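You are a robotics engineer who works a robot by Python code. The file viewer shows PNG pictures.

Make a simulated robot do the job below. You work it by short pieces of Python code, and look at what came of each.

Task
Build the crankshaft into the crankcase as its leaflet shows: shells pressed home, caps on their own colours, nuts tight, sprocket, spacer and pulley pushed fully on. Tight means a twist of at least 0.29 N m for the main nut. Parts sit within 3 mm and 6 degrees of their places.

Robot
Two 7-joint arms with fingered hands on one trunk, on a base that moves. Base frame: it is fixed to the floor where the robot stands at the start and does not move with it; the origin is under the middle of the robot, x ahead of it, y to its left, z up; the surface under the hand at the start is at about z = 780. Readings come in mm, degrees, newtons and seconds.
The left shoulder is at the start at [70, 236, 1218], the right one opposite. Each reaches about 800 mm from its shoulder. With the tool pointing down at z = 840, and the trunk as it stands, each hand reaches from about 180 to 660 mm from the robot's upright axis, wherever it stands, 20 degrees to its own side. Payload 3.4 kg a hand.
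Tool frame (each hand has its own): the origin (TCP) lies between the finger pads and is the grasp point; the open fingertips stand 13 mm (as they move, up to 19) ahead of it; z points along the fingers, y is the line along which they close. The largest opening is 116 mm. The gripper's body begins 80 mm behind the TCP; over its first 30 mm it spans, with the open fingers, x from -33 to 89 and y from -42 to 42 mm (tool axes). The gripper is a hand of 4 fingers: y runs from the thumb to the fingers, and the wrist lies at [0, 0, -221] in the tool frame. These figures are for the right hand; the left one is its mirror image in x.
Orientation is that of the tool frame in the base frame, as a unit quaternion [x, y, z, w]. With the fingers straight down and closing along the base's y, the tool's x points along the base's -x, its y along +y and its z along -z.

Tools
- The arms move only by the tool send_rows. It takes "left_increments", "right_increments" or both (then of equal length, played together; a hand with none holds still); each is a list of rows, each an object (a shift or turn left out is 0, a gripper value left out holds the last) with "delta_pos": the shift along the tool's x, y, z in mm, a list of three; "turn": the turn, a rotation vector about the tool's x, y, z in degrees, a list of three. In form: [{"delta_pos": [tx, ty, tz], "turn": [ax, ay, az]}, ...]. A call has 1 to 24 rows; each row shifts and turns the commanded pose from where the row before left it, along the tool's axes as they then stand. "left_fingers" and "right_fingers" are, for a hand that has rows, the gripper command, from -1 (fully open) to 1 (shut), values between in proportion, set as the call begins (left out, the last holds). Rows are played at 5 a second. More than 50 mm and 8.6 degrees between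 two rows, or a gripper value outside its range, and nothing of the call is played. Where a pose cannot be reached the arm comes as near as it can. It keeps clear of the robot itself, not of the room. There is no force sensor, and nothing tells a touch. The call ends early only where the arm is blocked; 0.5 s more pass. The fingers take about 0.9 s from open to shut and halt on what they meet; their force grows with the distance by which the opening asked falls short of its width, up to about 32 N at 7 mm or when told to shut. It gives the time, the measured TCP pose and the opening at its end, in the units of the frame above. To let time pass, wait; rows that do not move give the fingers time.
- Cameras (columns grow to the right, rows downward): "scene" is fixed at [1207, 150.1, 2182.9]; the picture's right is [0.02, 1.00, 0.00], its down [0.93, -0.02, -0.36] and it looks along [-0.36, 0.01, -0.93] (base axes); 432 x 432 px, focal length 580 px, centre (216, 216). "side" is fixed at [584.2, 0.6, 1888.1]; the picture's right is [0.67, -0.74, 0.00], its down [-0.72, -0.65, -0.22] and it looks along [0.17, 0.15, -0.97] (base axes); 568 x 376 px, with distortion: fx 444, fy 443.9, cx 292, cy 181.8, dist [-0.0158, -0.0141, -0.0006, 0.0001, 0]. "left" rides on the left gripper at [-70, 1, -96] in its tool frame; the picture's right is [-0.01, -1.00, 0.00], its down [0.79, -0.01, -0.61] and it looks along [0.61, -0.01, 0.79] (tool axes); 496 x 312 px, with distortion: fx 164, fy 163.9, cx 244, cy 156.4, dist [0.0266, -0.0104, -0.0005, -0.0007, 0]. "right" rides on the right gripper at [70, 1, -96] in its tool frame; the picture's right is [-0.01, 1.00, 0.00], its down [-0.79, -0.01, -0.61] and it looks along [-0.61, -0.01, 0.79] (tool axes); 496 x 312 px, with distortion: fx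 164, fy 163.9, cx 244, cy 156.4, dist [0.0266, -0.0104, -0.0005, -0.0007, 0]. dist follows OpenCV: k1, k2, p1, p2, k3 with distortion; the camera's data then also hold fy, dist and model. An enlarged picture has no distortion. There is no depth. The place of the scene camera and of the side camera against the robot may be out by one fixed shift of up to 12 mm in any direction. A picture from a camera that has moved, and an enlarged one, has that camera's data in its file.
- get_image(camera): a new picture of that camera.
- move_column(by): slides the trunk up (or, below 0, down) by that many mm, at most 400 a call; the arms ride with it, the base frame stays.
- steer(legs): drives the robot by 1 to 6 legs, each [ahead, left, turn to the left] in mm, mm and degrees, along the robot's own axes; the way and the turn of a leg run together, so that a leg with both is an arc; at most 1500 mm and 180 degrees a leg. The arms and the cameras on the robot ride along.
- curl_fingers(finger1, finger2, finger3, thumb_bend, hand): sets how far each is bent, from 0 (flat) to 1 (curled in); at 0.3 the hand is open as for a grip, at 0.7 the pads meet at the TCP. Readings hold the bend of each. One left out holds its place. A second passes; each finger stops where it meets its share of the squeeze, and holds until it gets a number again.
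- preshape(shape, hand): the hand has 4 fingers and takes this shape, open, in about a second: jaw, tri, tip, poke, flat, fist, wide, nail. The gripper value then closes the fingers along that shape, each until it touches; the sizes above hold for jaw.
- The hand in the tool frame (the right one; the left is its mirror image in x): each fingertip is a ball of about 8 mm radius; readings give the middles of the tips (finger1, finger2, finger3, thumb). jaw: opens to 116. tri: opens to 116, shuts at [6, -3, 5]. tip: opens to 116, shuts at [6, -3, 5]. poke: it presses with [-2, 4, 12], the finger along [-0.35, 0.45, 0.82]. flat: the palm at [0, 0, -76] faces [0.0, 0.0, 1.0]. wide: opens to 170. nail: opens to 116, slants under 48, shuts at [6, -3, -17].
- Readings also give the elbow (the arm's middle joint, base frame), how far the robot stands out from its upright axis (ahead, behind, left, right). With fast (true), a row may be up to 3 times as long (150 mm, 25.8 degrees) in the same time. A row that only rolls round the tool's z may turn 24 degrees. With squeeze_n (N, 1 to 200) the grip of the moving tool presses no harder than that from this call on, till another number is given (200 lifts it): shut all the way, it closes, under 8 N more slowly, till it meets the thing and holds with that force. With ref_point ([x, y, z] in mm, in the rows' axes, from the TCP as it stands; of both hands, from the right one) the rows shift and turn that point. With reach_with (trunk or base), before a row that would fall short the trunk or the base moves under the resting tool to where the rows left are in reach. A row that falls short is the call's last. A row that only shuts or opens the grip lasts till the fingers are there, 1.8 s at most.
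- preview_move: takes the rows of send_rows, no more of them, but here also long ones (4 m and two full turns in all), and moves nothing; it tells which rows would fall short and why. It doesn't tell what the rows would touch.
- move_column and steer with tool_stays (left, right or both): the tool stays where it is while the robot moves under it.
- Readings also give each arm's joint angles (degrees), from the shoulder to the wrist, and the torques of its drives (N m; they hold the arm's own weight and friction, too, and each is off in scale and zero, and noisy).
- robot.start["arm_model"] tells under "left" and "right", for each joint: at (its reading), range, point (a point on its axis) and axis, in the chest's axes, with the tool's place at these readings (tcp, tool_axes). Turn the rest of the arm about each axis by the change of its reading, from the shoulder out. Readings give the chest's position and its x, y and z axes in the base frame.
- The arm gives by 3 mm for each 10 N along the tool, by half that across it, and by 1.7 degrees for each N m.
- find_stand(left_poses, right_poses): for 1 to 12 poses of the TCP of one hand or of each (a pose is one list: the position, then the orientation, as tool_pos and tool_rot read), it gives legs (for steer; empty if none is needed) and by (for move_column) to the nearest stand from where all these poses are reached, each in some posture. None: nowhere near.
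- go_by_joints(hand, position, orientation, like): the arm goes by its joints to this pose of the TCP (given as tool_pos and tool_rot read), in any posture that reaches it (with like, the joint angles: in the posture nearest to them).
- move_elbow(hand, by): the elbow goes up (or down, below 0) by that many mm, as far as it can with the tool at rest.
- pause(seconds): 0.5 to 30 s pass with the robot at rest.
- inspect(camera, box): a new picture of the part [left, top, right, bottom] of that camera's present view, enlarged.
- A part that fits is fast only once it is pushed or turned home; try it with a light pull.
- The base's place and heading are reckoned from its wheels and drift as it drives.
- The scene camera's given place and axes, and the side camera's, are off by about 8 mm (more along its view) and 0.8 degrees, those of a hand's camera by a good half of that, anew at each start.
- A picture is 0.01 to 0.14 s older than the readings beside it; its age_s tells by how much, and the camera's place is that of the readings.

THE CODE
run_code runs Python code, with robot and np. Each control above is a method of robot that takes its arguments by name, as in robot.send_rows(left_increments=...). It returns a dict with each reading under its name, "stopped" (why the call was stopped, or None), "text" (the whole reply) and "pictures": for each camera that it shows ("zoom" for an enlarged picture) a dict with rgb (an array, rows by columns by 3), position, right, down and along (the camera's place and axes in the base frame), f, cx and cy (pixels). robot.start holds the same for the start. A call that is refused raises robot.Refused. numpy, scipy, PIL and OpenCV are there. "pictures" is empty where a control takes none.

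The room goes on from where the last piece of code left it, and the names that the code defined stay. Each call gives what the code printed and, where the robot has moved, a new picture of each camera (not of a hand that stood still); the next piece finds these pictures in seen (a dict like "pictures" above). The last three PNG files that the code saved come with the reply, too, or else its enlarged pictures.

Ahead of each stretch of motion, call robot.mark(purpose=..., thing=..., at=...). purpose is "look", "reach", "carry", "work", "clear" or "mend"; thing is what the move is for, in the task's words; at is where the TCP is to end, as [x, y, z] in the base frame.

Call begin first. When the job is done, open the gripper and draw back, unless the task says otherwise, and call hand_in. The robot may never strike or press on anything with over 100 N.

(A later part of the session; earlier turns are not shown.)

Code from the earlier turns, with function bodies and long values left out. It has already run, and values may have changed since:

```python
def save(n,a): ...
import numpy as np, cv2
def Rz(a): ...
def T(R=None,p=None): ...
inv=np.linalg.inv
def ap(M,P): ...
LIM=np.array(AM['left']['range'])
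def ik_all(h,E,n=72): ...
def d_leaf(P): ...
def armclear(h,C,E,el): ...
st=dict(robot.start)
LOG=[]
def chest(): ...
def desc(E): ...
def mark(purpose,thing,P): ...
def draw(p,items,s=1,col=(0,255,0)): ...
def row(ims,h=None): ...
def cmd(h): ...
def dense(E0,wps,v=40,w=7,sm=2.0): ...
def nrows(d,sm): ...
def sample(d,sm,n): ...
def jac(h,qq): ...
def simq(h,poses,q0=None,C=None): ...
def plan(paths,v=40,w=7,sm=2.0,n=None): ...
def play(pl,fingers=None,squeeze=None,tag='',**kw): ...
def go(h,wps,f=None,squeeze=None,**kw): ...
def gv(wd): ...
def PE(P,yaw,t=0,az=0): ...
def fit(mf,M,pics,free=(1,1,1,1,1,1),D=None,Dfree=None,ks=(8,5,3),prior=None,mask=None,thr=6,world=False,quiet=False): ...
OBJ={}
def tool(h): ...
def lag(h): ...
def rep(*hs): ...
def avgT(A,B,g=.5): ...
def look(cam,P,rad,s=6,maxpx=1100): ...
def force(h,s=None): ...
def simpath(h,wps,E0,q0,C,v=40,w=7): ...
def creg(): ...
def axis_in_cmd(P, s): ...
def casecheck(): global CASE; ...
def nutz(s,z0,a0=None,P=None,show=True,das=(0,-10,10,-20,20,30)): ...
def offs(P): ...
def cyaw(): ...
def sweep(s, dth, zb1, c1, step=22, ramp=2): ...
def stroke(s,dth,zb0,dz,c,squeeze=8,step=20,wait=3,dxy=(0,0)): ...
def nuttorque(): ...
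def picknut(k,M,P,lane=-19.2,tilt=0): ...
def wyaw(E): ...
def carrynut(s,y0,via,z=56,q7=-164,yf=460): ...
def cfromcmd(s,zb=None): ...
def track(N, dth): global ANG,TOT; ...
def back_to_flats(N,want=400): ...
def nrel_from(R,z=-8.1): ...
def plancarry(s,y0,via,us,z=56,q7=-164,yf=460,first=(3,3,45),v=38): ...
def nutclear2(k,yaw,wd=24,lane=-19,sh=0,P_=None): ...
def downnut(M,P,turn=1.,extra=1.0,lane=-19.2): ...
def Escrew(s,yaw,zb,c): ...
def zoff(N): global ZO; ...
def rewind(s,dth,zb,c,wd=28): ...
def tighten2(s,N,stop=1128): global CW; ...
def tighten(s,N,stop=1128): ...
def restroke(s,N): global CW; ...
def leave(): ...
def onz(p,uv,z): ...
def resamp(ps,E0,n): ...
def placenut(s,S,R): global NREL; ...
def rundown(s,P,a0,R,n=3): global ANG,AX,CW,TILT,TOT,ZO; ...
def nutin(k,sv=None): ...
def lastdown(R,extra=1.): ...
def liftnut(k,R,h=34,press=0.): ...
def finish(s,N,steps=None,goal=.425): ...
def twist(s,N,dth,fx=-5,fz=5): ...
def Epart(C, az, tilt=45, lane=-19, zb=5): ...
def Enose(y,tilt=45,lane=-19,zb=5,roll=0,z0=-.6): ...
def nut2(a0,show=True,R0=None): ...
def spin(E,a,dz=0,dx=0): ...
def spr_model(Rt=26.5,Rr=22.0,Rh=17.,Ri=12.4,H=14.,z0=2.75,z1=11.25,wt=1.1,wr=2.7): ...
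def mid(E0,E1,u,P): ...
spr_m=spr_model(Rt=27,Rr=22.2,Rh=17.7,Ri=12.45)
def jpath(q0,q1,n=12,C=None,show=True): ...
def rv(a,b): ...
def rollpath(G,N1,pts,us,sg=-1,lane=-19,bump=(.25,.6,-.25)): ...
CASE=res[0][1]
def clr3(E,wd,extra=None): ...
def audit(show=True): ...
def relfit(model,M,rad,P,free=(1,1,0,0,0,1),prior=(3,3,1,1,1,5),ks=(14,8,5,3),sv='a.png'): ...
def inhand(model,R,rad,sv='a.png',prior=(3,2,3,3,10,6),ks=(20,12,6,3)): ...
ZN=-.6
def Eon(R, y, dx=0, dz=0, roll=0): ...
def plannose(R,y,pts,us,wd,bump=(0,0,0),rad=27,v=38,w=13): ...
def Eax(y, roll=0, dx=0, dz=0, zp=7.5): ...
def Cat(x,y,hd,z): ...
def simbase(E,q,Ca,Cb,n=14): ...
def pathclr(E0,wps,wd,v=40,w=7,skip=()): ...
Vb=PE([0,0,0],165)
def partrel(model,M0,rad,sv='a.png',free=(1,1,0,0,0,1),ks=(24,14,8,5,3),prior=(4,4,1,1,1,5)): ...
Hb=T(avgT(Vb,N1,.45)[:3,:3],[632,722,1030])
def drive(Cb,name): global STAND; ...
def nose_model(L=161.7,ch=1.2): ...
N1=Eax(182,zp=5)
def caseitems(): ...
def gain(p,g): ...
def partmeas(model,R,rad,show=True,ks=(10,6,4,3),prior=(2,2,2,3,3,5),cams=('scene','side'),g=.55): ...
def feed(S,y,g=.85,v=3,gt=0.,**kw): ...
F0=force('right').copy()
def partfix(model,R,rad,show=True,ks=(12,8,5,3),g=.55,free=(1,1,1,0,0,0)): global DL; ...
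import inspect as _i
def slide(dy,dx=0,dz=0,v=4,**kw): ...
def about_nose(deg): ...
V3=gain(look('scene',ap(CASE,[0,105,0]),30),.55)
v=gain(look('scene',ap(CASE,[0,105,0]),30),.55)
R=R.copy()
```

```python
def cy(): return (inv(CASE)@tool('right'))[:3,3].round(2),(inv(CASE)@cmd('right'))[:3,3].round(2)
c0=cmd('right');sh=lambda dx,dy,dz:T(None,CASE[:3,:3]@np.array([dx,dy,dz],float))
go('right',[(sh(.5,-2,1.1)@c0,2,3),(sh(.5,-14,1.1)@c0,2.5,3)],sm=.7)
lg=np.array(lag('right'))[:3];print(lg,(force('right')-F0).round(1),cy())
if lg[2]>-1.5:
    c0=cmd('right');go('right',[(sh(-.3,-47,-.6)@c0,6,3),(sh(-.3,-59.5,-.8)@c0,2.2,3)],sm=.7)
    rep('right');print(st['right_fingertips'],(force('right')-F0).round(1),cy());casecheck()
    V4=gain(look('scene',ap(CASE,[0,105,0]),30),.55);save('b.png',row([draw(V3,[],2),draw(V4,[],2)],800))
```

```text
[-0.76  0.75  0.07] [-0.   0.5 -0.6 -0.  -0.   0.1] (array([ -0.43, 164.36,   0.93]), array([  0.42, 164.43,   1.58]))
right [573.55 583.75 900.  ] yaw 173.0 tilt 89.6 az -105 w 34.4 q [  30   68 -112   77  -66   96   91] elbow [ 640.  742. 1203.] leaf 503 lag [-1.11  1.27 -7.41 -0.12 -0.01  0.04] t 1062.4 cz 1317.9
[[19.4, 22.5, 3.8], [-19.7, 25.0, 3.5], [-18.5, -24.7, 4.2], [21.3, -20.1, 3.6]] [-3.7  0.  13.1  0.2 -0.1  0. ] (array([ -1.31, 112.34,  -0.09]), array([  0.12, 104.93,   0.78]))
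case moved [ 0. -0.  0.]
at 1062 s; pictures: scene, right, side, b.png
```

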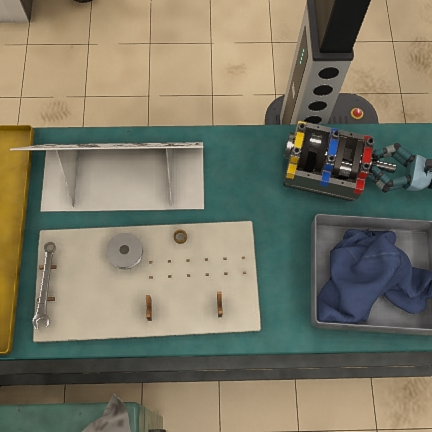

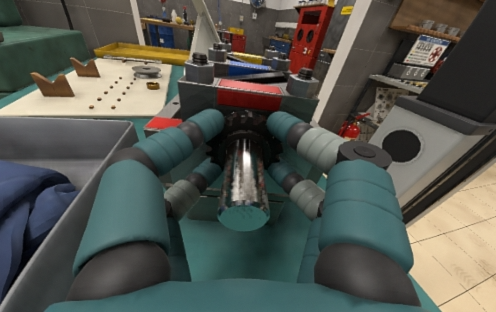

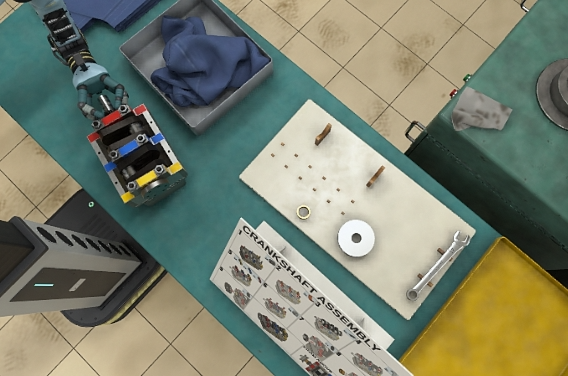

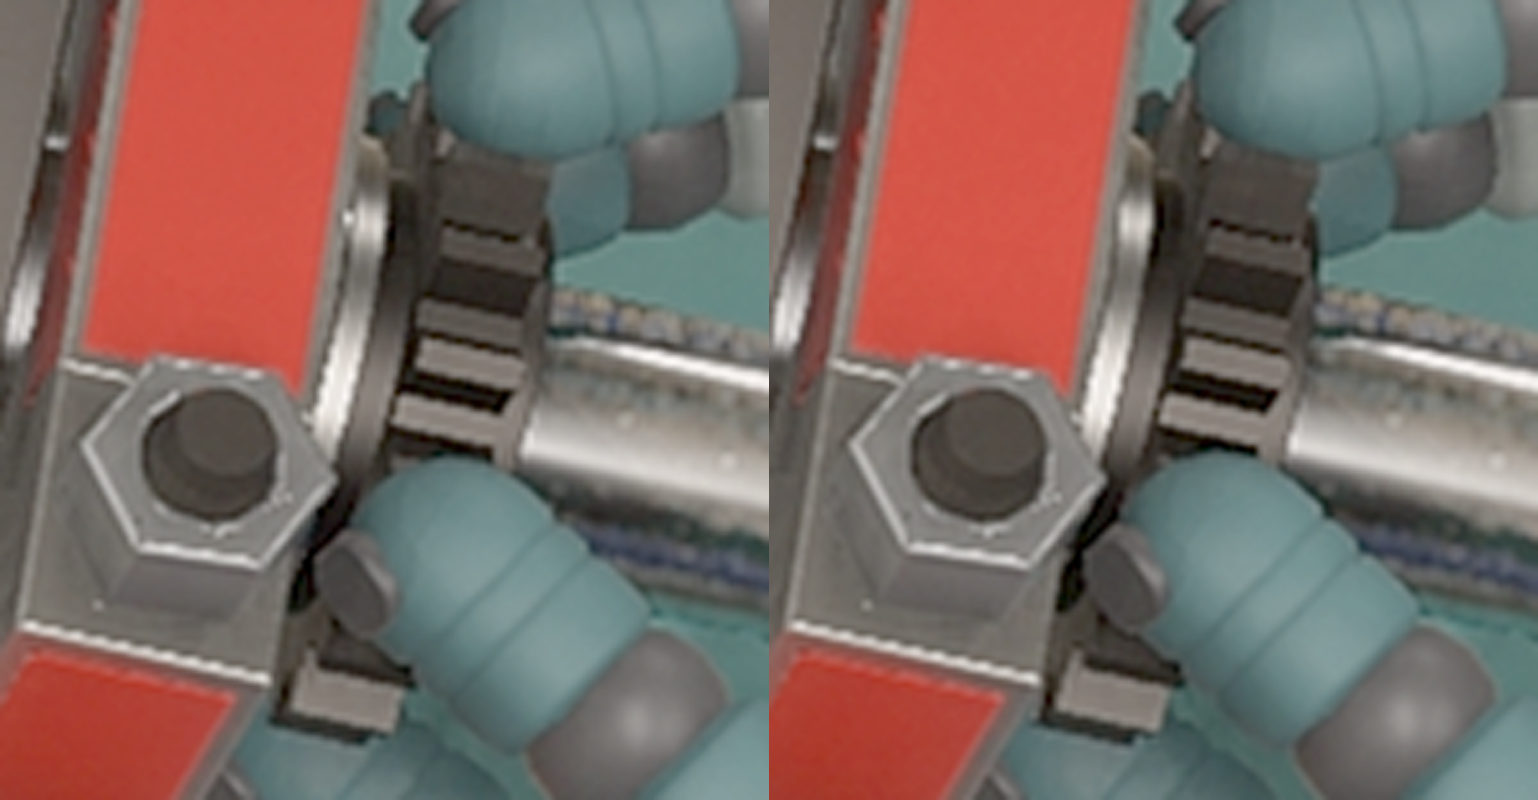

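```python
ims=[draw(V4,[],2)]
for d in(8.6,1.1):
    slide(d,v=2.4 if d>2 else 1.1);lg=np.array(lag('right'))[:3];print(lg,(force('right')-F0).round(1),cy())
    ims.append(draw(gain(look('scene',ap(CASE,[0,105,0]),30),.55),[],2))
    if lg[2]>.9: break
save('b.png',row([np.asarray(i)[:, int(np.asarray(i).shape[1]*.3):int(np.asarray(i).shape[1]*.85)] for i in ims],900))
```

```text
[-0.58  0.12  0.07] [-3.2 -0.5 -1.7  0.   0.3  0.1] (array([ -0.08, 113.47,   0.22]), array([  0.12, 113.53,   0.78]))
[0.42 2.53 0.93] [-3.8  1.6 -3.   0.1  0.2  0.1] (array([ -2.33, 113.69,   1.54]), array([  0.12, 114.63,   0.78]))
at 1064 s; pictures: scene, side, b.png
```

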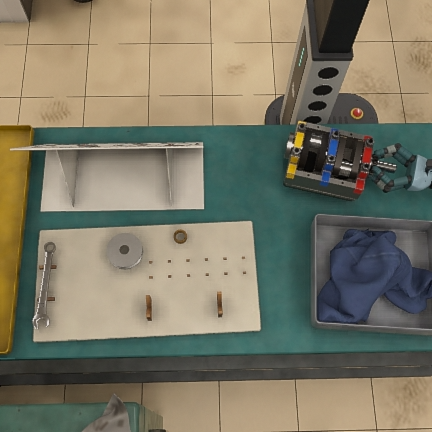

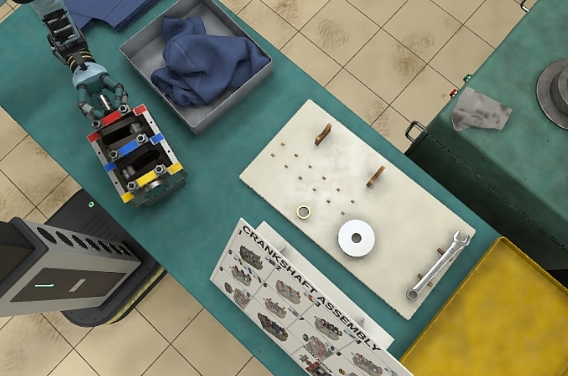

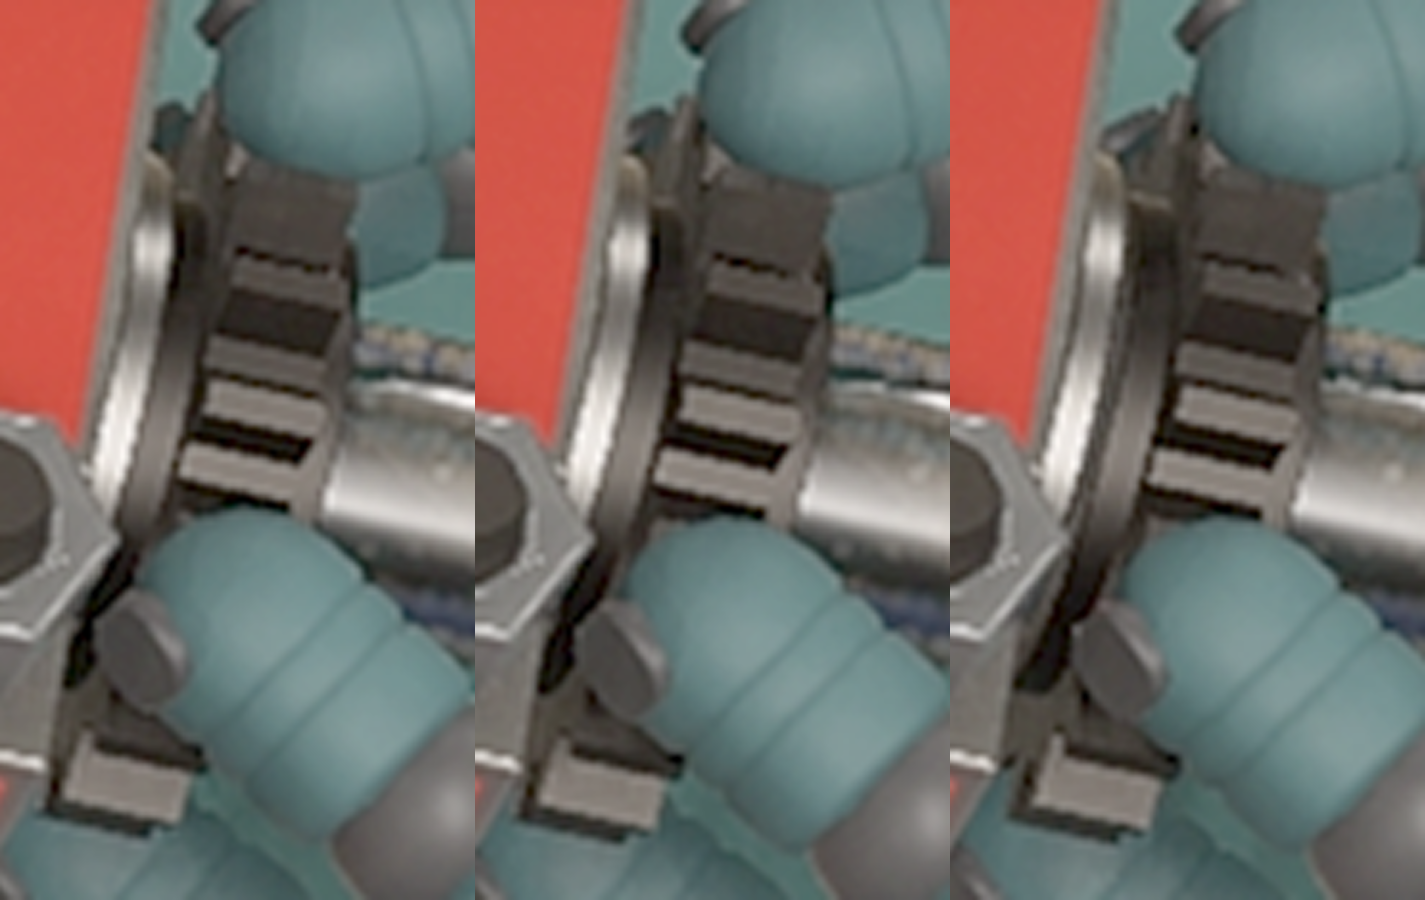

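```python
slide(-4.6,v=1.6)
print(np.array(lag('right'))[:3],(force('right')-F0).round(1),cy())
save('b.png',row([draw(V4,[],2),draw(gain(look('scene',ap(CASE,[0,105,0]),30),.55),[],2)],700))
for n in['Ca','Cb','Hb','Ha','Vb','N1']: print(n,desc(globals()[n]))
print(desc(chest()),OBJ['spa'][:3,3],OBJ['pul'][:3,3])
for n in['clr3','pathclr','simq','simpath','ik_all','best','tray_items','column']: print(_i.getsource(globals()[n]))
for i,l in list(enumerate(LOG))[-34:-14]:
    s=l[2];print(i,l[0],round(s['clock'],1),np.round(s['right_tool_pos']),np.round(s['right_joint angles']).astype(int),s['right_grip_width'],s['robot x, y, heading'],s['right_fingertips'])
```

```text
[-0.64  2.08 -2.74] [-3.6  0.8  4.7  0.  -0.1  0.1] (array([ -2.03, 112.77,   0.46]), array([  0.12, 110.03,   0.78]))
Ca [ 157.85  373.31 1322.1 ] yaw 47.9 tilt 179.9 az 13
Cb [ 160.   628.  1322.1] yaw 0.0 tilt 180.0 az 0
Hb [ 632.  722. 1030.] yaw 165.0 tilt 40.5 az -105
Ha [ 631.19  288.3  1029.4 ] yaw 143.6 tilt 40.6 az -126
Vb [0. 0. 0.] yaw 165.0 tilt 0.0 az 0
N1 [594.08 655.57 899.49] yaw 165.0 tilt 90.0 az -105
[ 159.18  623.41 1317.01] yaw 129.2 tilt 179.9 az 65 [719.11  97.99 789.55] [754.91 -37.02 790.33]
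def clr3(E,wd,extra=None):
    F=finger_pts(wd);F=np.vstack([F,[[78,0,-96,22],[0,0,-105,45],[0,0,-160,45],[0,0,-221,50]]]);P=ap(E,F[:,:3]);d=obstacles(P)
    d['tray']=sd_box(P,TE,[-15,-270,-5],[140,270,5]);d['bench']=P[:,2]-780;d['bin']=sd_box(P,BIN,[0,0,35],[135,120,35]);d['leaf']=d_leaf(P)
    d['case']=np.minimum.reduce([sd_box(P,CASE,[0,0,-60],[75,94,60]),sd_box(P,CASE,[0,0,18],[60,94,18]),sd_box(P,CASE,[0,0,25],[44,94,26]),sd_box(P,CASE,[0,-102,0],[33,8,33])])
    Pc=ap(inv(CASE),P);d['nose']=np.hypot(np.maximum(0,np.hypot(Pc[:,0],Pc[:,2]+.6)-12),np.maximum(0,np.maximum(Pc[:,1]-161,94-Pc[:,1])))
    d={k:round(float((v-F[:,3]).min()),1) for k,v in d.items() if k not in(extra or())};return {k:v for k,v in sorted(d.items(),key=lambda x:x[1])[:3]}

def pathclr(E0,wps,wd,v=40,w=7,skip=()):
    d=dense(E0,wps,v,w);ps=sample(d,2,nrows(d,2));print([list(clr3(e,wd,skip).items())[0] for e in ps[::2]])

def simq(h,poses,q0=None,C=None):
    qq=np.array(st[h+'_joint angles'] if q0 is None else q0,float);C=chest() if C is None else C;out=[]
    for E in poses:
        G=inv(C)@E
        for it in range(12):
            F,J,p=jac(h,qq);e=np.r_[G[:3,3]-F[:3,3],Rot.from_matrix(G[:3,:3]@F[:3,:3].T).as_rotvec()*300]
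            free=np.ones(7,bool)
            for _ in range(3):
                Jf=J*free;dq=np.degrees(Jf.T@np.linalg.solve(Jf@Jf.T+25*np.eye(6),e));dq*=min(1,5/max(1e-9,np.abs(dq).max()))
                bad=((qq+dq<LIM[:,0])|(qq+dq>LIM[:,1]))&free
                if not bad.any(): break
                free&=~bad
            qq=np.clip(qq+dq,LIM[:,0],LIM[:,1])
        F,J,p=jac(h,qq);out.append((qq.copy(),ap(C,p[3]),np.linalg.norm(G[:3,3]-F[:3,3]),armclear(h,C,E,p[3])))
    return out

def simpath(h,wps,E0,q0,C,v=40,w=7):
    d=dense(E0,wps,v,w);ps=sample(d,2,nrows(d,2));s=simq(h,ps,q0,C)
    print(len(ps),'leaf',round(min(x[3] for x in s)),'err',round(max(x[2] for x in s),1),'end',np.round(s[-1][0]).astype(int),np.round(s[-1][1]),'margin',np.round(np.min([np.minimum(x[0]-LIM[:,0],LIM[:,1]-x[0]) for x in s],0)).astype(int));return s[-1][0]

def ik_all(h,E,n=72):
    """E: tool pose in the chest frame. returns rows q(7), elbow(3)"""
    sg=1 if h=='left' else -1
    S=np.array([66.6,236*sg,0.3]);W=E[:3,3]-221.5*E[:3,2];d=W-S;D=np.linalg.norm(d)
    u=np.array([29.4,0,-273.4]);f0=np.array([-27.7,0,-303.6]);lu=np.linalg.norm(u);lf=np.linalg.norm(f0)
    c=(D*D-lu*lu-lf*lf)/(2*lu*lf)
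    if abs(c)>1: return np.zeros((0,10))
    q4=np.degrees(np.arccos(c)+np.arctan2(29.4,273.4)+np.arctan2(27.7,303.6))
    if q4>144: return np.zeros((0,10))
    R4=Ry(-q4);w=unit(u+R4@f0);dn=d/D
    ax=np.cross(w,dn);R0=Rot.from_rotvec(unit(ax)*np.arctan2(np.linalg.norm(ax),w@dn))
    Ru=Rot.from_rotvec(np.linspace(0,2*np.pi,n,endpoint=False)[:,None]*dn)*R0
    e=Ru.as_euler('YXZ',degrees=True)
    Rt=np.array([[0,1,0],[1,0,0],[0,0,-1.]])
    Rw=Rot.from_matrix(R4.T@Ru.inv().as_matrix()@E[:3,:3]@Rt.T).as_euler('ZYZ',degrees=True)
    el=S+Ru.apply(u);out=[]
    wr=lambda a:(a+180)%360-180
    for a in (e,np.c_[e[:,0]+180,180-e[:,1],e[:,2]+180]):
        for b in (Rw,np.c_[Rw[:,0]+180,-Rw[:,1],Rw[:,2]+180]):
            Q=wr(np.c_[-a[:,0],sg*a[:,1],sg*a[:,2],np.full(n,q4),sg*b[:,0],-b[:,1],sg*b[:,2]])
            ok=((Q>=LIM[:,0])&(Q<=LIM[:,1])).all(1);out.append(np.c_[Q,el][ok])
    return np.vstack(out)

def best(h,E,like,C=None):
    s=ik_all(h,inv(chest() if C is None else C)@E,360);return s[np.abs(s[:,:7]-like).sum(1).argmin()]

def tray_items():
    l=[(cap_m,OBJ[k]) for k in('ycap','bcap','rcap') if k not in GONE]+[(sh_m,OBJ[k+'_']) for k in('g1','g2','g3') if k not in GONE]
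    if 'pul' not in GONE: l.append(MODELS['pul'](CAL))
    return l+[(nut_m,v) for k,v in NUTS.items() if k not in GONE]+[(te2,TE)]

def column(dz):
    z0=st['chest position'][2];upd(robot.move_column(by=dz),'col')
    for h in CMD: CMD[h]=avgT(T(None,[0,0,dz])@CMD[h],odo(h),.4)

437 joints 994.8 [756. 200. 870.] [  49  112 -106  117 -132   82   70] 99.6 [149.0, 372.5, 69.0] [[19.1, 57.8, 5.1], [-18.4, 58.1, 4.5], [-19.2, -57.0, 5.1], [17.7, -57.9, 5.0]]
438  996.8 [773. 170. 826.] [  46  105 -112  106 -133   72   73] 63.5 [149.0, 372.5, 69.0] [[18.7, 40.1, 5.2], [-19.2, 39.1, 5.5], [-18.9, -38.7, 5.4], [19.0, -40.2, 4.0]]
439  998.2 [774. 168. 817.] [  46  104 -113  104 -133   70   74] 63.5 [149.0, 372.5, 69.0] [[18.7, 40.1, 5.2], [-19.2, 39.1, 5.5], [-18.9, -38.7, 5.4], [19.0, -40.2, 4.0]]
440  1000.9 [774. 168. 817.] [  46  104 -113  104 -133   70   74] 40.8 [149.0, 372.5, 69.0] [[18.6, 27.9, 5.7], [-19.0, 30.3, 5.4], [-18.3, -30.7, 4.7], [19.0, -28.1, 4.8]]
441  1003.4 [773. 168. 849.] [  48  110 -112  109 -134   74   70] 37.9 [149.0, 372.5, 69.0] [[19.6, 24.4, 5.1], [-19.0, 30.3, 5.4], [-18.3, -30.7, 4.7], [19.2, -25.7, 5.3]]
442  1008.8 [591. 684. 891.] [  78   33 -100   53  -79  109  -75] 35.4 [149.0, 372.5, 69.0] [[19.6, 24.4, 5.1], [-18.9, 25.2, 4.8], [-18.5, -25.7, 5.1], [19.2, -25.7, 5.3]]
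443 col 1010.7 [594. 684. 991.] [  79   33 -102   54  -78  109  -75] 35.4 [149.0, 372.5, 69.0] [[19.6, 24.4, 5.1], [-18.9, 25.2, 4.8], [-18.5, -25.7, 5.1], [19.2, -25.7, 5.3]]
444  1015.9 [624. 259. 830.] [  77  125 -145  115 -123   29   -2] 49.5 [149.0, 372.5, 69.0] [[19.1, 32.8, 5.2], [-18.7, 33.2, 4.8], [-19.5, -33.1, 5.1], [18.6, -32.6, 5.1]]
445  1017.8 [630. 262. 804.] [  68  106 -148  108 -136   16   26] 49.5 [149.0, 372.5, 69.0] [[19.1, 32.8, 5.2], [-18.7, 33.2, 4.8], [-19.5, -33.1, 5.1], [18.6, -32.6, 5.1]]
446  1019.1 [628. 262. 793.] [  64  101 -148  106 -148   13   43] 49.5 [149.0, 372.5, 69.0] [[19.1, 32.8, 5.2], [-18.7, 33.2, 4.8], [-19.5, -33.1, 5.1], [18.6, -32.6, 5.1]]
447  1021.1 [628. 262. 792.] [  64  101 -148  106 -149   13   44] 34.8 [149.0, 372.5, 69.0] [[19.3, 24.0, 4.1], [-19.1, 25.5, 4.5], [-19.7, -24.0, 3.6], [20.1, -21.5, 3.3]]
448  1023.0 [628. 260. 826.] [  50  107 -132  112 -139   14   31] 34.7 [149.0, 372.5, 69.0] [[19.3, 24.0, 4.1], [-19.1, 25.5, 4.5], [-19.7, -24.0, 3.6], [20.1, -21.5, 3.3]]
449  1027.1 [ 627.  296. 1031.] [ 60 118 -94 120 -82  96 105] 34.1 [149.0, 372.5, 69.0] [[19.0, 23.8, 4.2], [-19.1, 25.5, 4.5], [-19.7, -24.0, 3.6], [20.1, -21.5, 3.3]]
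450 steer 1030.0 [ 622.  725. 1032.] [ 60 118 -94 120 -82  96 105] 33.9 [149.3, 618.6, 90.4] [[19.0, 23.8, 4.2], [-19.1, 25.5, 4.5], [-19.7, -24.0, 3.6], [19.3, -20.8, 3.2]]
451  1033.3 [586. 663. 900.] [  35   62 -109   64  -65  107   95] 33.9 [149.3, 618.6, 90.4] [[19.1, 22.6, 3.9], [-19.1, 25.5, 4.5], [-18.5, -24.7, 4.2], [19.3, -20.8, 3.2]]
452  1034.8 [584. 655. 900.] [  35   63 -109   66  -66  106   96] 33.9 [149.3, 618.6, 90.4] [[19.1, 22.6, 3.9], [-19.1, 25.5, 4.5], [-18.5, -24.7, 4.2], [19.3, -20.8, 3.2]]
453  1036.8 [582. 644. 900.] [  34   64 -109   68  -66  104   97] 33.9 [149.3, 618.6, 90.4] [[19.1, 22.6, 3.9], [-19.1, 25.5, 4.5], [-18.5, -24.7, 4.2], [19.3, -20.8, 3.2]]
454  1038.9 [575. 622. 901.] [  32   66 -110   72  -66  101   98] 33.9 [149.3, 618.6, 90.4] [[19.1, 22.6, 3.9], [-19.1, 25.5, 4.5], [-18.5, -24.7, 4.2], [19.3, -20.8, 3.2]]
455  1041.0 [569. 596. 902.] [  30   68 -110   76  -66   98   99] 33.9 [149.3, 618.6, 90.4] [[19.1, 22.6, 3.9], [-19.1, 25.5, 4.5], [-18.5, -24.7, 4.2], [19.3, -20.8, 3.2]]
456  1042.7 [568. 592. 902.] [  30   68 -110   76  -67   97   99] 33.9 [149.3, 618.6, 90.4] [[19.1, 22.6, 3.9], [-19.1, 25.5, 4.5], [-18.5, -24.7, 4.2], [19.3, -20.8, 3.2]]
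at 1065 s; pictures: scene, side, b.png
```

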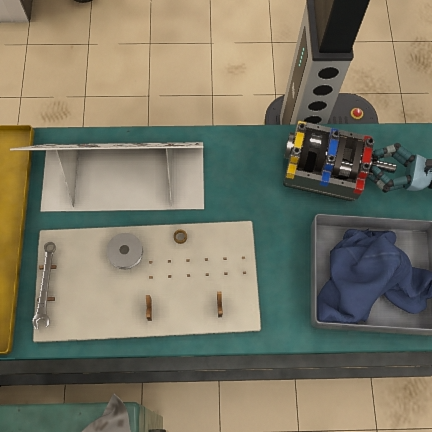

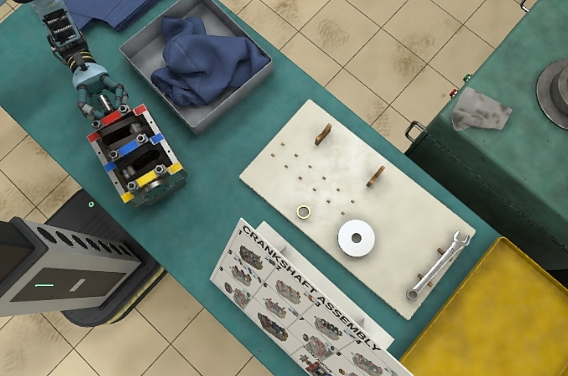

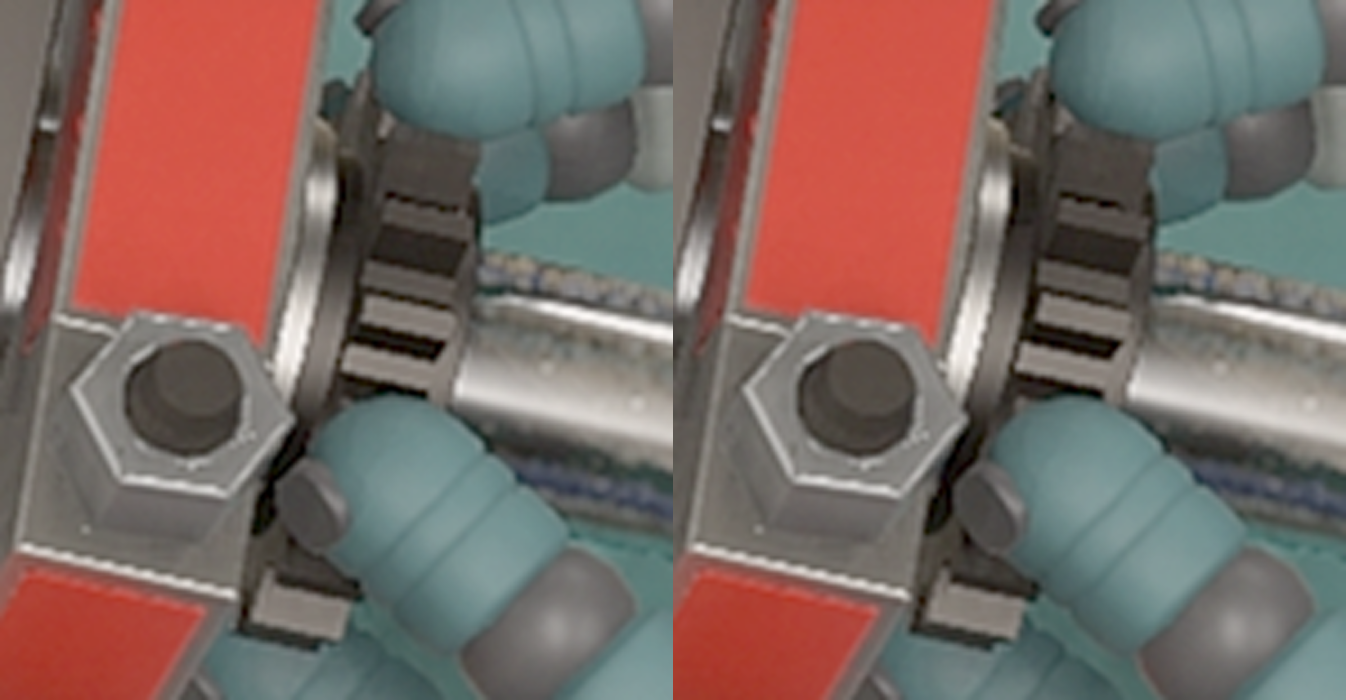

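```python
E0=cmd('right');Cn=chest()
out1=[(T(None,CASE[:3,1]*72)@E0,22,8),(T(avgT(Vb,N1,.85)[:3,:3],[612,700,945]),30,8),(Hb,40,8)]
qH=simpath('right',out1,E0,st['right_joint angles'],Cn);pathclr(E0,out1,50,skip=('nose',))
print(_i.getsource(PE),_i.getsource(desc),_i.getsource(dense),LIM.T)
def tryp(C,P,yaw,zt=850):
    H=C@inv(Cn)@Hb;G=T(Rz(yaw-165)@Vb[:3,:3],[P[0],P[1],803]);wps=[(T(G[:3,:3],[P[0],P[1]+15,905]),40,7),(T(None,[0,0,40])@G,25,7),(G,15,7)]
    d=dense(H,wps,40,7);ps=sample(d,2,nrows(d,2));s=simq('right',ps,qH,C)
    mg=np.min([np.minimum(x[0]-LIM[:,0],LIM[:,1]-x[0]) for x in s],0);dq=np.abs(np.diff([x[0] for x in s],axis=0))
    return len(ps),round(min(x[3] for x in s)),round(max(x[2] for x in s),1),int(mg.min()),int(dq.max()),np.round(s[-1][0]).astype(int),min(list(clr3(e,40,('tray',)).values())[0] for e in ps[:-4])
for y,hd in((300,90),(300,70),(240,90),(240,70),(340,70)):
    for yaw in(165,135,105,75):
        print(y,hd,yaw,tryp(Cat(160,y,hd,1317),OBJ['spa'][:2,3],yaw))
```

```text
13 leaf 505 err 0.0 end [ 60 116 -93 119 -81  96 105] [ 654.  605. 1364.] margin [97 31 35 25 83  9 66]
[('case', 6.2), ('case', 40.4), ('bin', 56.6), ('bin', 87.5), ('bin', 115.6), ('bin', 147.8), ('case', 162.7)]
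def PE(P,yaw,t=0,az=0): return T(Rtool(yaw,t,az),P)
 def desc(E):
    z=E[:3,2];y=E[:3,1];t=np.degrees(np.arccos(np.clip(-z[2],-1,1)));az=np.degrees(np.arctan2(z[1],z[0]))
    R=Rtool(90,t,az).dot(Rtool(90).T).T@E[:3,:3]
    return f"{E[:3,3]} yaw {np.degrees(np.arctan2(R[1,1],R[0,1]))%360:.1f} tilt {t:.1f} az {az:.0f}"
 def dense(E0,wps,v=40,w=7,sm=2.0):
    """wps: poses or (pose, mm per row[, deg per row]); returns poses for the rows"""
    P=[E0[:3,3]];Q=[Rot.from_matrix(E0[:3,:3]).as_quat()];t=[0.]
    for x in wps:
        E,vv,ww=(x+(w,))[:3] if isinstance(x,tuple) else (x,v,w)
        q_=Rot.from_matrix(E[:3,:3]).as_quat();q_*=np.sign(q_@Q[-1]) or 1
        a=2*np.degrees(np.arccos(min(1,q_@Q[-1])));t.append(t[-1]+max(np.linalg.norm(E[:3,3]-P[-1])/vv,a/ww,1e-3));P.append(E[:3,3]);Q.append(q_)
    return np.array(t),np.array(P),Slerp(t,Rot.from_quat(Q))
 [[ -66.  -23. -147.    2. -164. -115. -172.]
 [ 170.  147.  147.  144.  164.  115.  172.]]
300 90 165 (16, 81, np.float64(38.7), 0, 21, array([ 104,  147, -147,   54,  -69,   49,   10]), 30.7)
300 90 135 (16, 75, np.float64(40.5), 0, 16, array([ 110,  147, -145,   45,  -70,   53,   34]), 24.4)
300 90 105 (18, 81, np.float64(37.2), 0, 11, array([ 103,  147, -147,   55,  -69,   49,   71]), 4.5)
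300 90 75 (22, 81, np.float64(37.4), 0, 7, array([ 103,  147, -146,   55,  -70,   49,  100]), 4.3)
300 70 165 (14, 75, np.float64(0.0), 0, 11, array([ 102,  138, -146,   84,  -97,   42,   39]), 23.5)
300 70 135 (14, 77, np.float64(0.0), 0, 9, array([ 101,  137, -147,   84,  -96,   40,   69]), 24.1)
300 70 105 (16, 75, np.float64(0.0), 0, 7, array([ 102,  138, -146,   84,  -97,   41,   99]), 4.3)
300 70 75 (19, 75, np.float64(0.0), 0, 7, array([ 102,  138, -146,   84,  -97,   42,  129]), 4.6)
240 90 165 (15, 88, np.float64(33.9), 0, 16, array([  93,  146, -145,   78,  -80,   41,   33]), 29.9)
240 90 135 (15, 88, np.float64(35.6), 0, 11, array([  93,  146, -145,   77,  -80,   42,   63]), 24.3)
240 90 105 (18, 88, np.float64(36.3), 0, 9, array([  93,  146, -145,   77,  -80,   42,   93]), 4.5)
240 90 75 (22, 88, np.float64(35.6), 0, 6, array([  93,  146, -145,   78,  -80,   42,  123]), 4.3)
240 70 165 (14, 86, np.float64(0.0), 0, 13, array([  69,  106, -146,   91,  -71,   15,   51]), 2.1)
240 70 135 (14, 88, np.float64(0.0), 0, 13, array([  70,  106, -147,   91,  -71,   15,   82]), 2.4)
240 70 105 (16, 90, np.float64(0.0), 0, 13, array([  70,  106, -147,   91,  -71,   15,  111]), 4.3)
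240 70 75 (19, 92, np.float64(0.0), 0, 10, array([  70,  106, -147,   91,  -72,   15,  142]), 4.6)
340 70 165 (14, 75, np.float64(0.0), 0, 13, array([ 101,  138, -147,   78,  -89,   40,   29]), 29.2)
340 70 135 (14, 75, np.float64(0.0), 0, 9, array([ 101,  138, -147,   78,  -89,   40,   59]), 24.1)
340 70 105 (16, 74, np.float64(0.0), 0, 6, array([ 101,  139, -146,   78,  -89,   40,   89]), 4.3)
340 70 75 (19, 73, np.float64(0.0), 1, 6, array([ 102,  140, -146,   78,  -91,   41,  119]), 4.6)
at 1065 s; pictures: none, as the robot has not moved
```

```python
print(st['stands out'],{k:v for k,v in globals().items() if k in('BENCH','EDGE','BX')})
seen_st=[];
for l in LOG:
    s=l[2];p=tuple(np.round(s['robot x, y, heading']))
    if not seen_st or p!=seen_st[-1][0]: seen_st.append((p,s['stands out']))
print(seen_st)
for nm in('spa','pul'):
    res=[]
    for x in(160,120):
        for y in(200,250,300,350):
            for hd in(30,45,60,75):
                for yaw in(165,135):
                    r=tryp(Cat(x,y,hd,1317),OBJ[nm][:2,3],yaw)
                    if r[2]<.5 and r[1]>=72 and r[3]>=3 and r[4]<14: res.append((x,y,hd,yaw,r))
    print(nm)
    for r in res: print(r)
```

```text
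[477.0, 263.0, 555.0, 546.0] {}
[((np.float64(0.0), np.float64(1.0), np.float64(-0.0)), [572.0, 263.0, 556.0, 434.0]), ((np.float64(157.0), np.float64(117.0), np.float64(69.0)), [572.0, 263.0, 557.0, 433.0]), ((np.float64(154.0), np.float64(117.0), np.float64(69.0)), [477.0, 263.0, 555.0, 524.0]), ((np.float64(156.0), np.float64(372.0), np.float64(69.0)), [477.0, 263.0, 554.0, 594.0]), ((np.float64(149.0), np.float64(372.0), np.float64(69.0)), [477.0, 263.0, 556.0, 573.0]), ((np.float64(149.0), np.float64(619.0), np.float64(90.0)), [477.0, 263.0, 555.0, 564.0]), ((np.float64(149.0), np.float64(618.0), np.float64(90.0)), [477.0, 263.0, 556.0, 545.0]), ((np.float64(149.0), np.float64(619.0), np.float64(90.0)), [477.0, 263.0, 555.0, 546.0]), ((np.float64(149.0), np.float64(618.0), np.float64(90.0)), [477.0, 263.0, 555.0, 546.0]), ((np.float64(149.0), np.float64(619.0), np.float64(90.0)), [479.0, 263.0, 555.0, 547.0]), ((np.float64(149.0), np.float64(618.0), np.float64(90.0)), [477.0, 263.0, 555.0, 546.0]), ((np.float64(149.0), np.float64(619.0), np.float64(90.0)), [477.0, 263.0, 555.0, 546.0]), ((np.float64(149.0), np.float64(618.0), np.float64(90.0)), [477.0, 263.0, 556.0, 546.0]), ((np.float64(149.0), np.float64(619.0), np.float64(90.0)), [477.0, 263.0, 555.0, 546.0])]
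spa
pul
at 1065 s; pictures: none, as the robot has not moved
```

```python
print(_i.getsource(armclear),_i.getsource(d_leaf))
for nm in('spa','pul'):
    res=[]
    for y in(60,120,180,240,300,360):
        for hd in(45,57,69,80,90):
            for z in(1200,1260,1317):
                C=Cat(160,y,hd,z);G=T(Rz(hd-90)@Vb[:3,:3],[*OBJ[nm][:2,3],803]);s=ik_all('right',inv(C)@G,72)
                if not len(s): continue
                s=s[(s[:,4]<0)&(s[:,5]>0)]
                for x in s:
                    mg=np.minimum(x[:7]-LIM[:,0],LIM[:,1]-x[:7]).min();lf=armclear('right',C,G,x[7:])
                    res.append((min(mg,(lf-60)*.7,x[5]-10),y,hd,z,int(mg),int(lf),np.round(x[:7]).astype(int)))
    res.sort(key=lambda r:-r[0]);print(nm);sn=set()
    for r in res:
        if r[1:4] in sn: continue
        sn.add(r[1:4]);print(r)
        if len(sn)>13: break
```

```text
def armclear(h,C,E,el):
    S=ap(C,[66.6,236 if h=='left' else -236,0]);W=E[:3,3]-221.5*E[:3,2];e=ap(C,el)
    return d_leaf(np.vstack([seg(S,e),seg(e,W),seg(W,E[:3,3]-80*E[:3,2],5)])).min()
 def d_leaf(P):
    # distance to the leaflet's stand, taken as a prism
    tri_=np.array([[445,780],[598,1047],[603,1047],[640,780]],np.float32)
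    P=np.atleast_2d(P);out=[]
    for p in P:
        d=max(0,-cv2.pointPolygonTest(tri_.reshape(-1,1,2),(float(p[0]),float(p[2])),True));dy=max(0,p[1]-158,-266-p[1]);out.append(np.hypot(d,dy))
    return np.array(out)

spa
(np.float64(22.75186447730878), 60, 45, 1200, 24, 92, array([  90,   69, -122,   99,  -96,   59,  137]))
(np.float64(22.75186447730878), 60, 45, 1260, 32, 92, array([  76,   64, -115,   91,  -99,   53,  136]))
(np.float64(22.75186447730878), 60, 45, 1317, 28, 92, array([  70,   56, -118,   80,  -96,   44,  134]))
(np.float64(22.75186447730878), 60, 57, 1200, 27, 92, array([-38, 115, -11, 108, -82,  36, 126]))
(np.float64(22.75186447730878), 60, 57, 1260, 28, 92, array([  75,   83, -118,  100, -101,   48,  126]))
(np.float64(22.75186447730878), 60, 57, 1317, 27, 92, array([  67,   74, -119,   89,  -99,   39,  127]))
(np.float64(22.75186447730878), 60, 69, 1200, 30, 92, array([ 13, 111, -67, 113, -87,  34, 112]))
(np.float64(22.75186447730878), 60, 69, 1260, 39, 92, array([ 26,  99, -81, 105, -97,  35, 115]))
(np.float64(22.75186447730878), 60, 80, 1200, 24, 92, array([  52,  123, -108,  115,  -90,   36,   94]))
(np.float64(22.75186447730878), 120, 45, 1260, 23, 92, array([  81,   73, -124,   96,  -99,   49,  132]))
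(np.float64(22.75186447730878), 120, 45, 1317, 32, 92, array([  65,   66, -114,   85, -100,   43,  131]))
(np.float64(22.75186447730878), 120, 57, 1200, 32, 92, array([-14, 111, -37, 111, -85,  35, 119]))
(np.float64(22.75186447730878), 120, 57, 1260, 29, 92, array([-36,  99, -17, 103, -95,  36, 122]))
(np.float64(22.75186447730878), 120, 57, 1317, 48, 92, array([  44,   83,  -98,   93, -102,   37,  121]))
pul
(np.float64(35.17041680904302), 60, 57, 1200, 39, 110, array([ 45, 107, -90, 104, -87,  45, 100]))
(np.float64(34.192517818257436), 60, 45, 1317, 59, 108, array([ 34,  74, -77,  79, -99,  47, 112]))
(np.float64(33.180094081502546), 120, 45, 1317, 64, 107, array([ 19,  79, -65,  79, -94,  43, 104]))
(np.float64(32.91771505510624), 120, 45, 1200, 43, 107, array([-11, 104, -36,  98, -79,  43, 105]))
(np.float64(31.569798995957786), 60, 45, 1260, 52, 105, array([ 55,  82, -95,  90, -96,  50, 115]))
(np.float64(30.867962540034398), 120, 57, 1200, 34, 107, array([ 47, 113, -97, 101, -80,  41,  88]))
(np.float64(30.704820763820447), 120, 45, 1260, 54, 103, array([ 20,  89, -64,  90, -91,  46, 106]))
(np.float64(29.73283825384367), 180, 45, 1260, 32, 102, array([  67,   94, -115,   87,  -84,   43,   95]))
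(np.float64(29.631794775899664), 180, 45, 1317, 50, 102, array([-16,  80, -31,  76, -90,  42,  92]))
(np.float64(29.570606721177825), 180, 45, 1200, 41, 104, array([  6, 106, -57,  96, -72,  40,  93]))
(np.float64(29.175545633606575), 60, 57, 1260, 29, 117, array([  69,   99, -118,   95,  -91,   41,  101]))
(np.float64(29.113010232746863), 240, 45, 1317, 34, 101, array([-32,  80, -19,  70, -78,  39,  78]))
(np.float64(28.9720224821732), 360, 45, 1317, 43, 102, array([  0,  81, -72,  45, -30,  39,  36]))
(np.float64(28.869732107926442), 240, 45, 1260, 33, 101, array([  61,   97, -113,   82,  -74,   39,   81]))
at 1065 s; pictures: none, as the robot has not moved
```

```python
def tryp(C,P,yaw,show=False):
    H=C@inv(Cn)@Hb;G=T(Rz(yaw-165)@Vb[:3,:3],[P[0],P[1],803]);wps=[(T(G[:3,:3],[P[0]+5,P[1]+15,915]),35,6),(T(None,[0,0,40])@G,25,7),(G,15,7)]
    d=dense(H,wps,40,7);ps=sample(d,2,nrows(d,2));s=simq('right',ps,qH,C)
    mg=np.min([np.minimum(x[0]-LIM[:,0],LIM[:,1]-x[0]) for x in s],0);dq=np.abs(np.diff([x[0] for x in s],axis=0))
    if show:
        for e,x in zip(ps,s): print(np.round(e[:3,3]),np.round(x[0]).astype(int),np.round(x[1]),round(x[3]),list(clr3(e,40,('tray',)).items())[0])
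    return H[:3,3].round().tolist(),len(ps),round(min(x[3] for x in s)),float(round(max(x[2] for x in s),1)),mg.round().astype(int).tolist(),int(dq.max()),np.round(s[-1][0]).astype(int).tolist(),min(list(clr3(e,40,('tray',)).values())[0] for e in ps[:-4])
for nm in('spa','pul'):
    print(nm)
    for y,hd in((300,66),(330,60),(360,55),(400,50),(380,60),(420,55)):
        print(y,hd,tryp(Cat(160,y,hd,1317),OBJ[nm][:2,3],hd+85))
```

```text
spa
300 66 ([633.0, 199.0, 1031.0], 15, 93, 0.0, [86, 14, 0, 25, 72, 21, 68], 22, [65, 103, -147, 86, -44, 13, 37], 14.7)
330 60 ([619.0, 180.0, 1031.0], 15, 82, 0.0, [85, 20, 0, 25, 73, 20, 68], 16, [72, 103, -147, 84, -59, 18, 51], 1.8)
360 55 ([605.0, 171.0, 1031.0], 15, 71, 0.0, [87, 23, 0, 25, 74, 20, 68], 11, [75, 100, -147, 82, -60, 21, 54], -4.0)
400 50 ([586.0, 173.0, 1031.0], 15, 61, 0.0, [89, 27, 1, 26, 75, 20, 68], 10, [74, 96, -146, 77, -52, 23, 49], -8.6)
380 60 ([619.0, 230.0, 1031.0], 15, 65, 0.0, [61, 13, 1, 25, 68, 21, 68], 11, [109, 134, -146, 77, -96, 47, 48], 22.4)
420 55 ([605.0, 231.0, 1031.0], 15, 58, 0.0, [54, 15, 0, 25, 66, 20, 68], 15, [116, 132, -147, 72, -98, 51, 47], 17.9)
pul
300 66 ([633.0, 199.0, 1031.0], 16, 81, 0.0, [54, 10, 0, 25, 74, 21, 69], 11, [116, 134, -147, 50, -80, 50, 16], 10.7)
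330 60 ([619.0, 180.0, 1031.0], 16, 74, 0.0, [45, 16, 0, 25, 76, 20, 69], 11, [125, 131, -147, 46, -87, 54, 20], -4.3)
360 55 ([605.0, 171.0, 1031.0], 16, 68, 0.0, [34, 18, 0, 26, 69, 20, 69], 12, [136, 129, -147, 39, -95, 58, 21], -8.3)
400 50 ([586.0, 173.0, 1031.0], 16, 58, 0.0, [7, 22, 0, 13, 53, 20, 69], 19, [163, 124, -147, 15, -111, 62, 11], -9.9)
380 60 ([619.0, 230.0, 1031.0], 17, 78, 2.9, [24, 15, 1, 11, 73, 20, 69], 11, [146, 127, -146, 13, -91, 60, -3], 13.0)
420 55 ([605.0, 231.0, 1031.0], 17, 76, 18.3, [21, 20, 0, 12, 67, 20, 69], 17, [149, 125, -145, 14, -97, 61, 2], 3.0)
at 1065 s; pictures: none, as the robot has not moved
```

```python
def sims(E0,q0,C,wps,wd=40,skip=(),show=False):
    d=dense(E0,wps,40,7);ps=sample(d,2,nrows(d,2));s=simq('right',ps,q0,C)
    mg=np.min([np.minimum(x[0]-LIM[:,0],LIM[:,1]-x[0]) for x in s],0);dq=np.abs(np.diff([x[0] for x in s],axis=0))
    if show:
        for e,x in zip(ps,s): print(np.round(e[:3,3]),np.round(x[0]).astype(int),np.round(x[1]),round(x[3]),list(clr3(e,wd,skip).items())[0])
    return s[-1][0],(len(ps),'leaf',round(min(x[3] for x in s)),'err',float(round(max(x[2] for x in s),1)),mg.round().astype(int).tolist(),int(dq.max()),np.round(s[-1][0]).astype(int).tolist(),min((v,k) for e in ps[2:-3] for k,v in clr3(e,wd,skip).items()))
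q0=np.array(st['right_joint angles'])
for (y,hd) in((260,62),(220,62),(200,55),(260,55),(180,62),(300,55)):
  for zc in(940,):
    C=Cat(160,y,hd,1317);G=T(Rz(hd-90)@Vb[:3,:3],[*OBJ['spa'][:2,3],803]);A=T(None,[0,0,zc-803])@G;Hc=Cn@inv(C)@A
    w1=[(T(None,CASE[:3,1]*72)@E0,22,8),(Hc,40,8)]
    q1,r1=sims(E0,q0,Cn,w1,50,('nose',));q2,r2=sims(A,q1,C,[(G,25,7)],40,('tray',))
    print(y,hd,Hc[:3,3].round(),r1,'\n      ',r2)
```

```text
260 62 [729. 741. 939.] (17, 'leaf', 506, 'err', 0.0, [97, 20, 35, 32, 79, 11, 79], 7, [55, 127, -108, 112, -85, 41, 84], (43.2, 'case')) 
       (8, 'leaf', 93, 'err', 0.0, [110, 21, 14, 33, 78, 75, 84], 5, [60, 99, -133, 91, -77, 18, 85], (26.2, 'leaf'))
220 62 [710. 777. 939.] (17, 'leaf', 506, 'err', 0.0, [97, 24, 35, 30, 75, 11, 77], 7, [55, 123, -104, 114, -89, 43, 93], (43.2, 'case')) 
       (8, 'leaf', 93, 'err', 0.0, [115, 25, 23, 30, 72, 73, 73], 4, [54, 97, -124, 93, -88, 21, 99], (26.2, 'leaf'))
200 55 [676. 859. 939.] (17, 'leaf', 506, 'err', 0.0, [97, 35, 35, 30, 69, 10, 64], 6, [57, 112, -97, 114, -95, 51, 108], (43.2, 'case')) 
       (8, 'leaf', 93, 'err', 0.0, [113, 36, 36, 31, 66, 65, 59], 4, [51, 89, -111, 93, -97, 30, 113], (19.7, 'leaf'))
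260 55 [710. 810. 939.] (17, 'leaf', 506, 'err', 0.0, [97, 28, 35, 32, 74, 10, 75], 7, [56, 119, -101, 112, -90, 46, 97], (43.2, 'case')) 
       (8, 'leaf', 93, 'err', 0.0, [114, 29, 28, 33, 72, 70, 71], 4, [53, 93, -119, 91, -87, 24, 100], (19.7, 'leaf'))
180 62 [691. 812. 939.] (17, 'leaf', 506, 'err', 0.0, [97, 28, 35, 28, 71, 10, 71], 7, [56, 119, -101, 116, -93, 46, 101], (43.2, 'case')) 
       (8, 'leaf', 93, 'err', 0.0, [114, 29, 29, 29, 67, 70, 63], 4, [52, 94, -118, 95, -95, 25, 109], (26.2, 'leaf'))
300 55 [733. 777. 939.] (17, 'leaf', 506, 'err', 0.0, [97, 25, 35, 35, 79, 11, 79], 7, [56, 122, -104, 109, -85, 44, 88], (43.2, 'case')) 
       (8, 'leaf', 93, 'err', 0.0, [113, 26, 21, 35, 78, 72, 82], 4, [56, 96, -126, 88, -76, 21, 87], (19.7, 'leaf'))
at 1065 s; pictures: none, as the robot has not moved
```

```python
def arcs(Ca_,Cb_,n=12):
    from scipy.linalg import logm,expm
    L=np.real(logm(inv(Ca_)@Cb_));return [Ca_@expm(L*t) for t in np.linspace(0,1,n)]
def driveclr(Ca_,Cb_,H,q,wd):
    el=jac('right',q)[2][3];o=[]
    for C in arcs(Ca_,Cb_):
        E=C@inv(Ca_)@H;o.append((E[:2,3].round().tolist(),list(clr3(E,wd).items())[0],round(armclear('right',C,E,el))))
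    return o
Cp=Cat(160,220,62,1317);Gs=T(Rz(150-165)@Vb[:3,:3],[*OBJ['spa'][:2,3],803]);As=T(None,[0,0,950-803])@Gs;Hc=Cn@inv(Cp)@As
w1=[(T(None,CASE[:3,1]*72)@E0,22,8),(Hc,40,8)]
q1,r1=sims(E0,q0,Cn,w1,50,('nose',),show=True);print(r1);q2,r2=sims(As,q1,Cp,[(Gs,25,7)],40,('tray',));print(r2)
for o in driveclr(Cn,Cp,Hc,q1,50): print(o)
print([round(float(np.hypot(*(ap(inv(CASE),ap(e,[x*19,y*33,5]))[[0,2]]-[0,ZN]))-8),1) for e in plan({'right':w1})['right'][:7] for x,y in((1,1),(-1,-1),(1,-1),(-1,1))],[round((inv(CASE)@e)[1,3]) for e in plan({'right':w1})['right'][:7]])
```

```text
[576. 586. 901.] [  31   68 -112   76  -66   97   91] [ 640.  745. 1202.] 506 ('case', 6.6)
[580. 601. 901.] [  32   67 -111   74  -66   99   90] [ 638.  750. 1200.] 520 ('case', 21.9)
[585. 622. 901.] [  34   66 -111   71  -66  102   90] [ 634.  757. 1197.] 541 ('case', 43.1)
[591. 641. 901.] [  35   65 -110   69  -66  104   89] [ 632.  763. 1196.] 561 ('bin', 54.3)
[599. 657. 904.] [  38   68 -109   71  -67  104   89] [ 639.  761. 1209.] 576 ('bin', 51.4)
[609. 668. 908.] [  41   74 -107   78  -70  100   91] [ 651.  750. 1233.] 586 ('bin', 53.5)
[619. 679. 912.] [  44   80 -106   84  -74   96   92] [ 661.  735. 1257.] 594 ('bin', 55.2)
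[629. 690. 916.] [  46   86 -104   90  -77   92   92] [ 667.  718. 1279.] 601 ('bin', 55.5)
[639. 701. 920.] [  48   92 -103   95  -80   88   92] [ 670.  699. 1299.] 597 ('bin', 55.6)
[650. 712. 924.] [  49   97 -101  100  -82   83   91] [ 671.  680. 1317.] 589 ('bin', 61.7)
[660. 722. 928.] [  50  103 -100  104  -84   78   90] [ 669.  660. 1334.] 581 ('bin', 72.1)
[670. 733. 933.] [  51  108 -100  107  -86   73   89] [ 665.  641. 1348.] 573 ('bin', 82.3)
[680. 744. 937.] [  53  113 -100  110  -87   66   87] [ 659.  622. 1361.] 563 ('bin', 89.4)
[690. 755. 941.] [  54  117 -101  113  -89   60   85] [ 652.  604. 1371.] 554 ('bin', 97.1)
[700. 766. 945.] [  56  122 -102  114  -89   53   83] [ 644.  587. 1379.] 544 ('bin', 106.2)
[708. 774. 948.] [  57  124 -103  115  -89   48   80] [ 638.  575. 1382.] 536 ('bin', 113.4)
[710. 777. 949.] [  58  125 -104  115  -89   46   80] [ 635.  571. 1383.] 533 ('bin', 116.2)
(17, 'leaf', 506, 'err', 0.0, [97, 22, 35, 29, 75, 11, 80], 6, [58, 125, -104, 115, -89, 46, 80], (43.1, 'case'))
(8, 'leaf', 93, 'err', 0.0, [112, 23, 20, 29, 71, 70, 86], 5, [57, 97, -127, 93, -88, 21, 86], (33.7, 'leaf'))
([710.0, 777.0], ('bin', 116.2), 533)
([725.0, 716.0], ('bin', 86.9), 491)
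([736.0, 655.0], ('bin', 84.8), 451)
([745.0, 593.0], ('case', 76.1), 411)
([752.0, 531.0], ('case', 80.4), 370)
([755.0, 469.0], ('bin', 85.1), 331)
([756.0, 407.0], ('bin', 85.2), 290)
([754.0, 344.0], ('bin', 101.3), 238)
([750.0, 282.0], ('leaf', 104.9), 189)
([742.0, 220.0], ('leaf', 83.1), 149)
([732.0, 159.0], ('leaf', 59.1), 125)
([719.0, 98.0], ('leaf', 46.3), 113)
[30.8, 29.4, 30.7, 29.5, 30.8, 29.4, 30.7, 29.5, 30.8, 29.4, 30.7, 29.5, 30.5, 29.7, 31.5, 28.7, 29.0, 31.9, 35.7, 24.5, 27.3, 36.1, 43.0, 17.1, 26.7, 41.3, 50.7, 9.5] [115, 131, 152, 172, 189, 203, 216]
at 1065 s; pictures: none, as the robot has not moved
```

```python
mark('clear','sprocket',Hc[:3,3])
c0=cmd('right');c1=sh(0,2.5,0)@c0
play({'right':[sh(0,1.5,0)@c0,c1,c1]},{'right':gv(50)})
print(st['right_fingertips'],st['right_grip_width'])
assert st['right_grip_width']>46
w1=[(sh(0,70,0)@c1,20,8),(Hc,40,8)]
go('right',w1);rep('right')
v=gain(look('scene',ap(CASE,[0,105,0]),30),.55);save('b.png',row([draw(V4,[],2),draw(v,[],2)],700))
```

```text
[[19.0, 33.2, 4.9], [-18.5, 33.7, 4.9], [-19.2, -33.2, 5.0], [18.1, -33.1, 4.2]] 50.5
right [708.34 777.44 949.63] yaw 177.7 tilt 0.4 az -97 w 50.4 q [  58  125 -105  115  -90   46   80] elbow [ 633.  573. 1381.] leaf 533 lag [-0.8   1.81 -0.32  0.01  0.27  0.19] t 1070.2 cz 1321.5
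at 1070 s; pictures: scene, right, side, b.png
```

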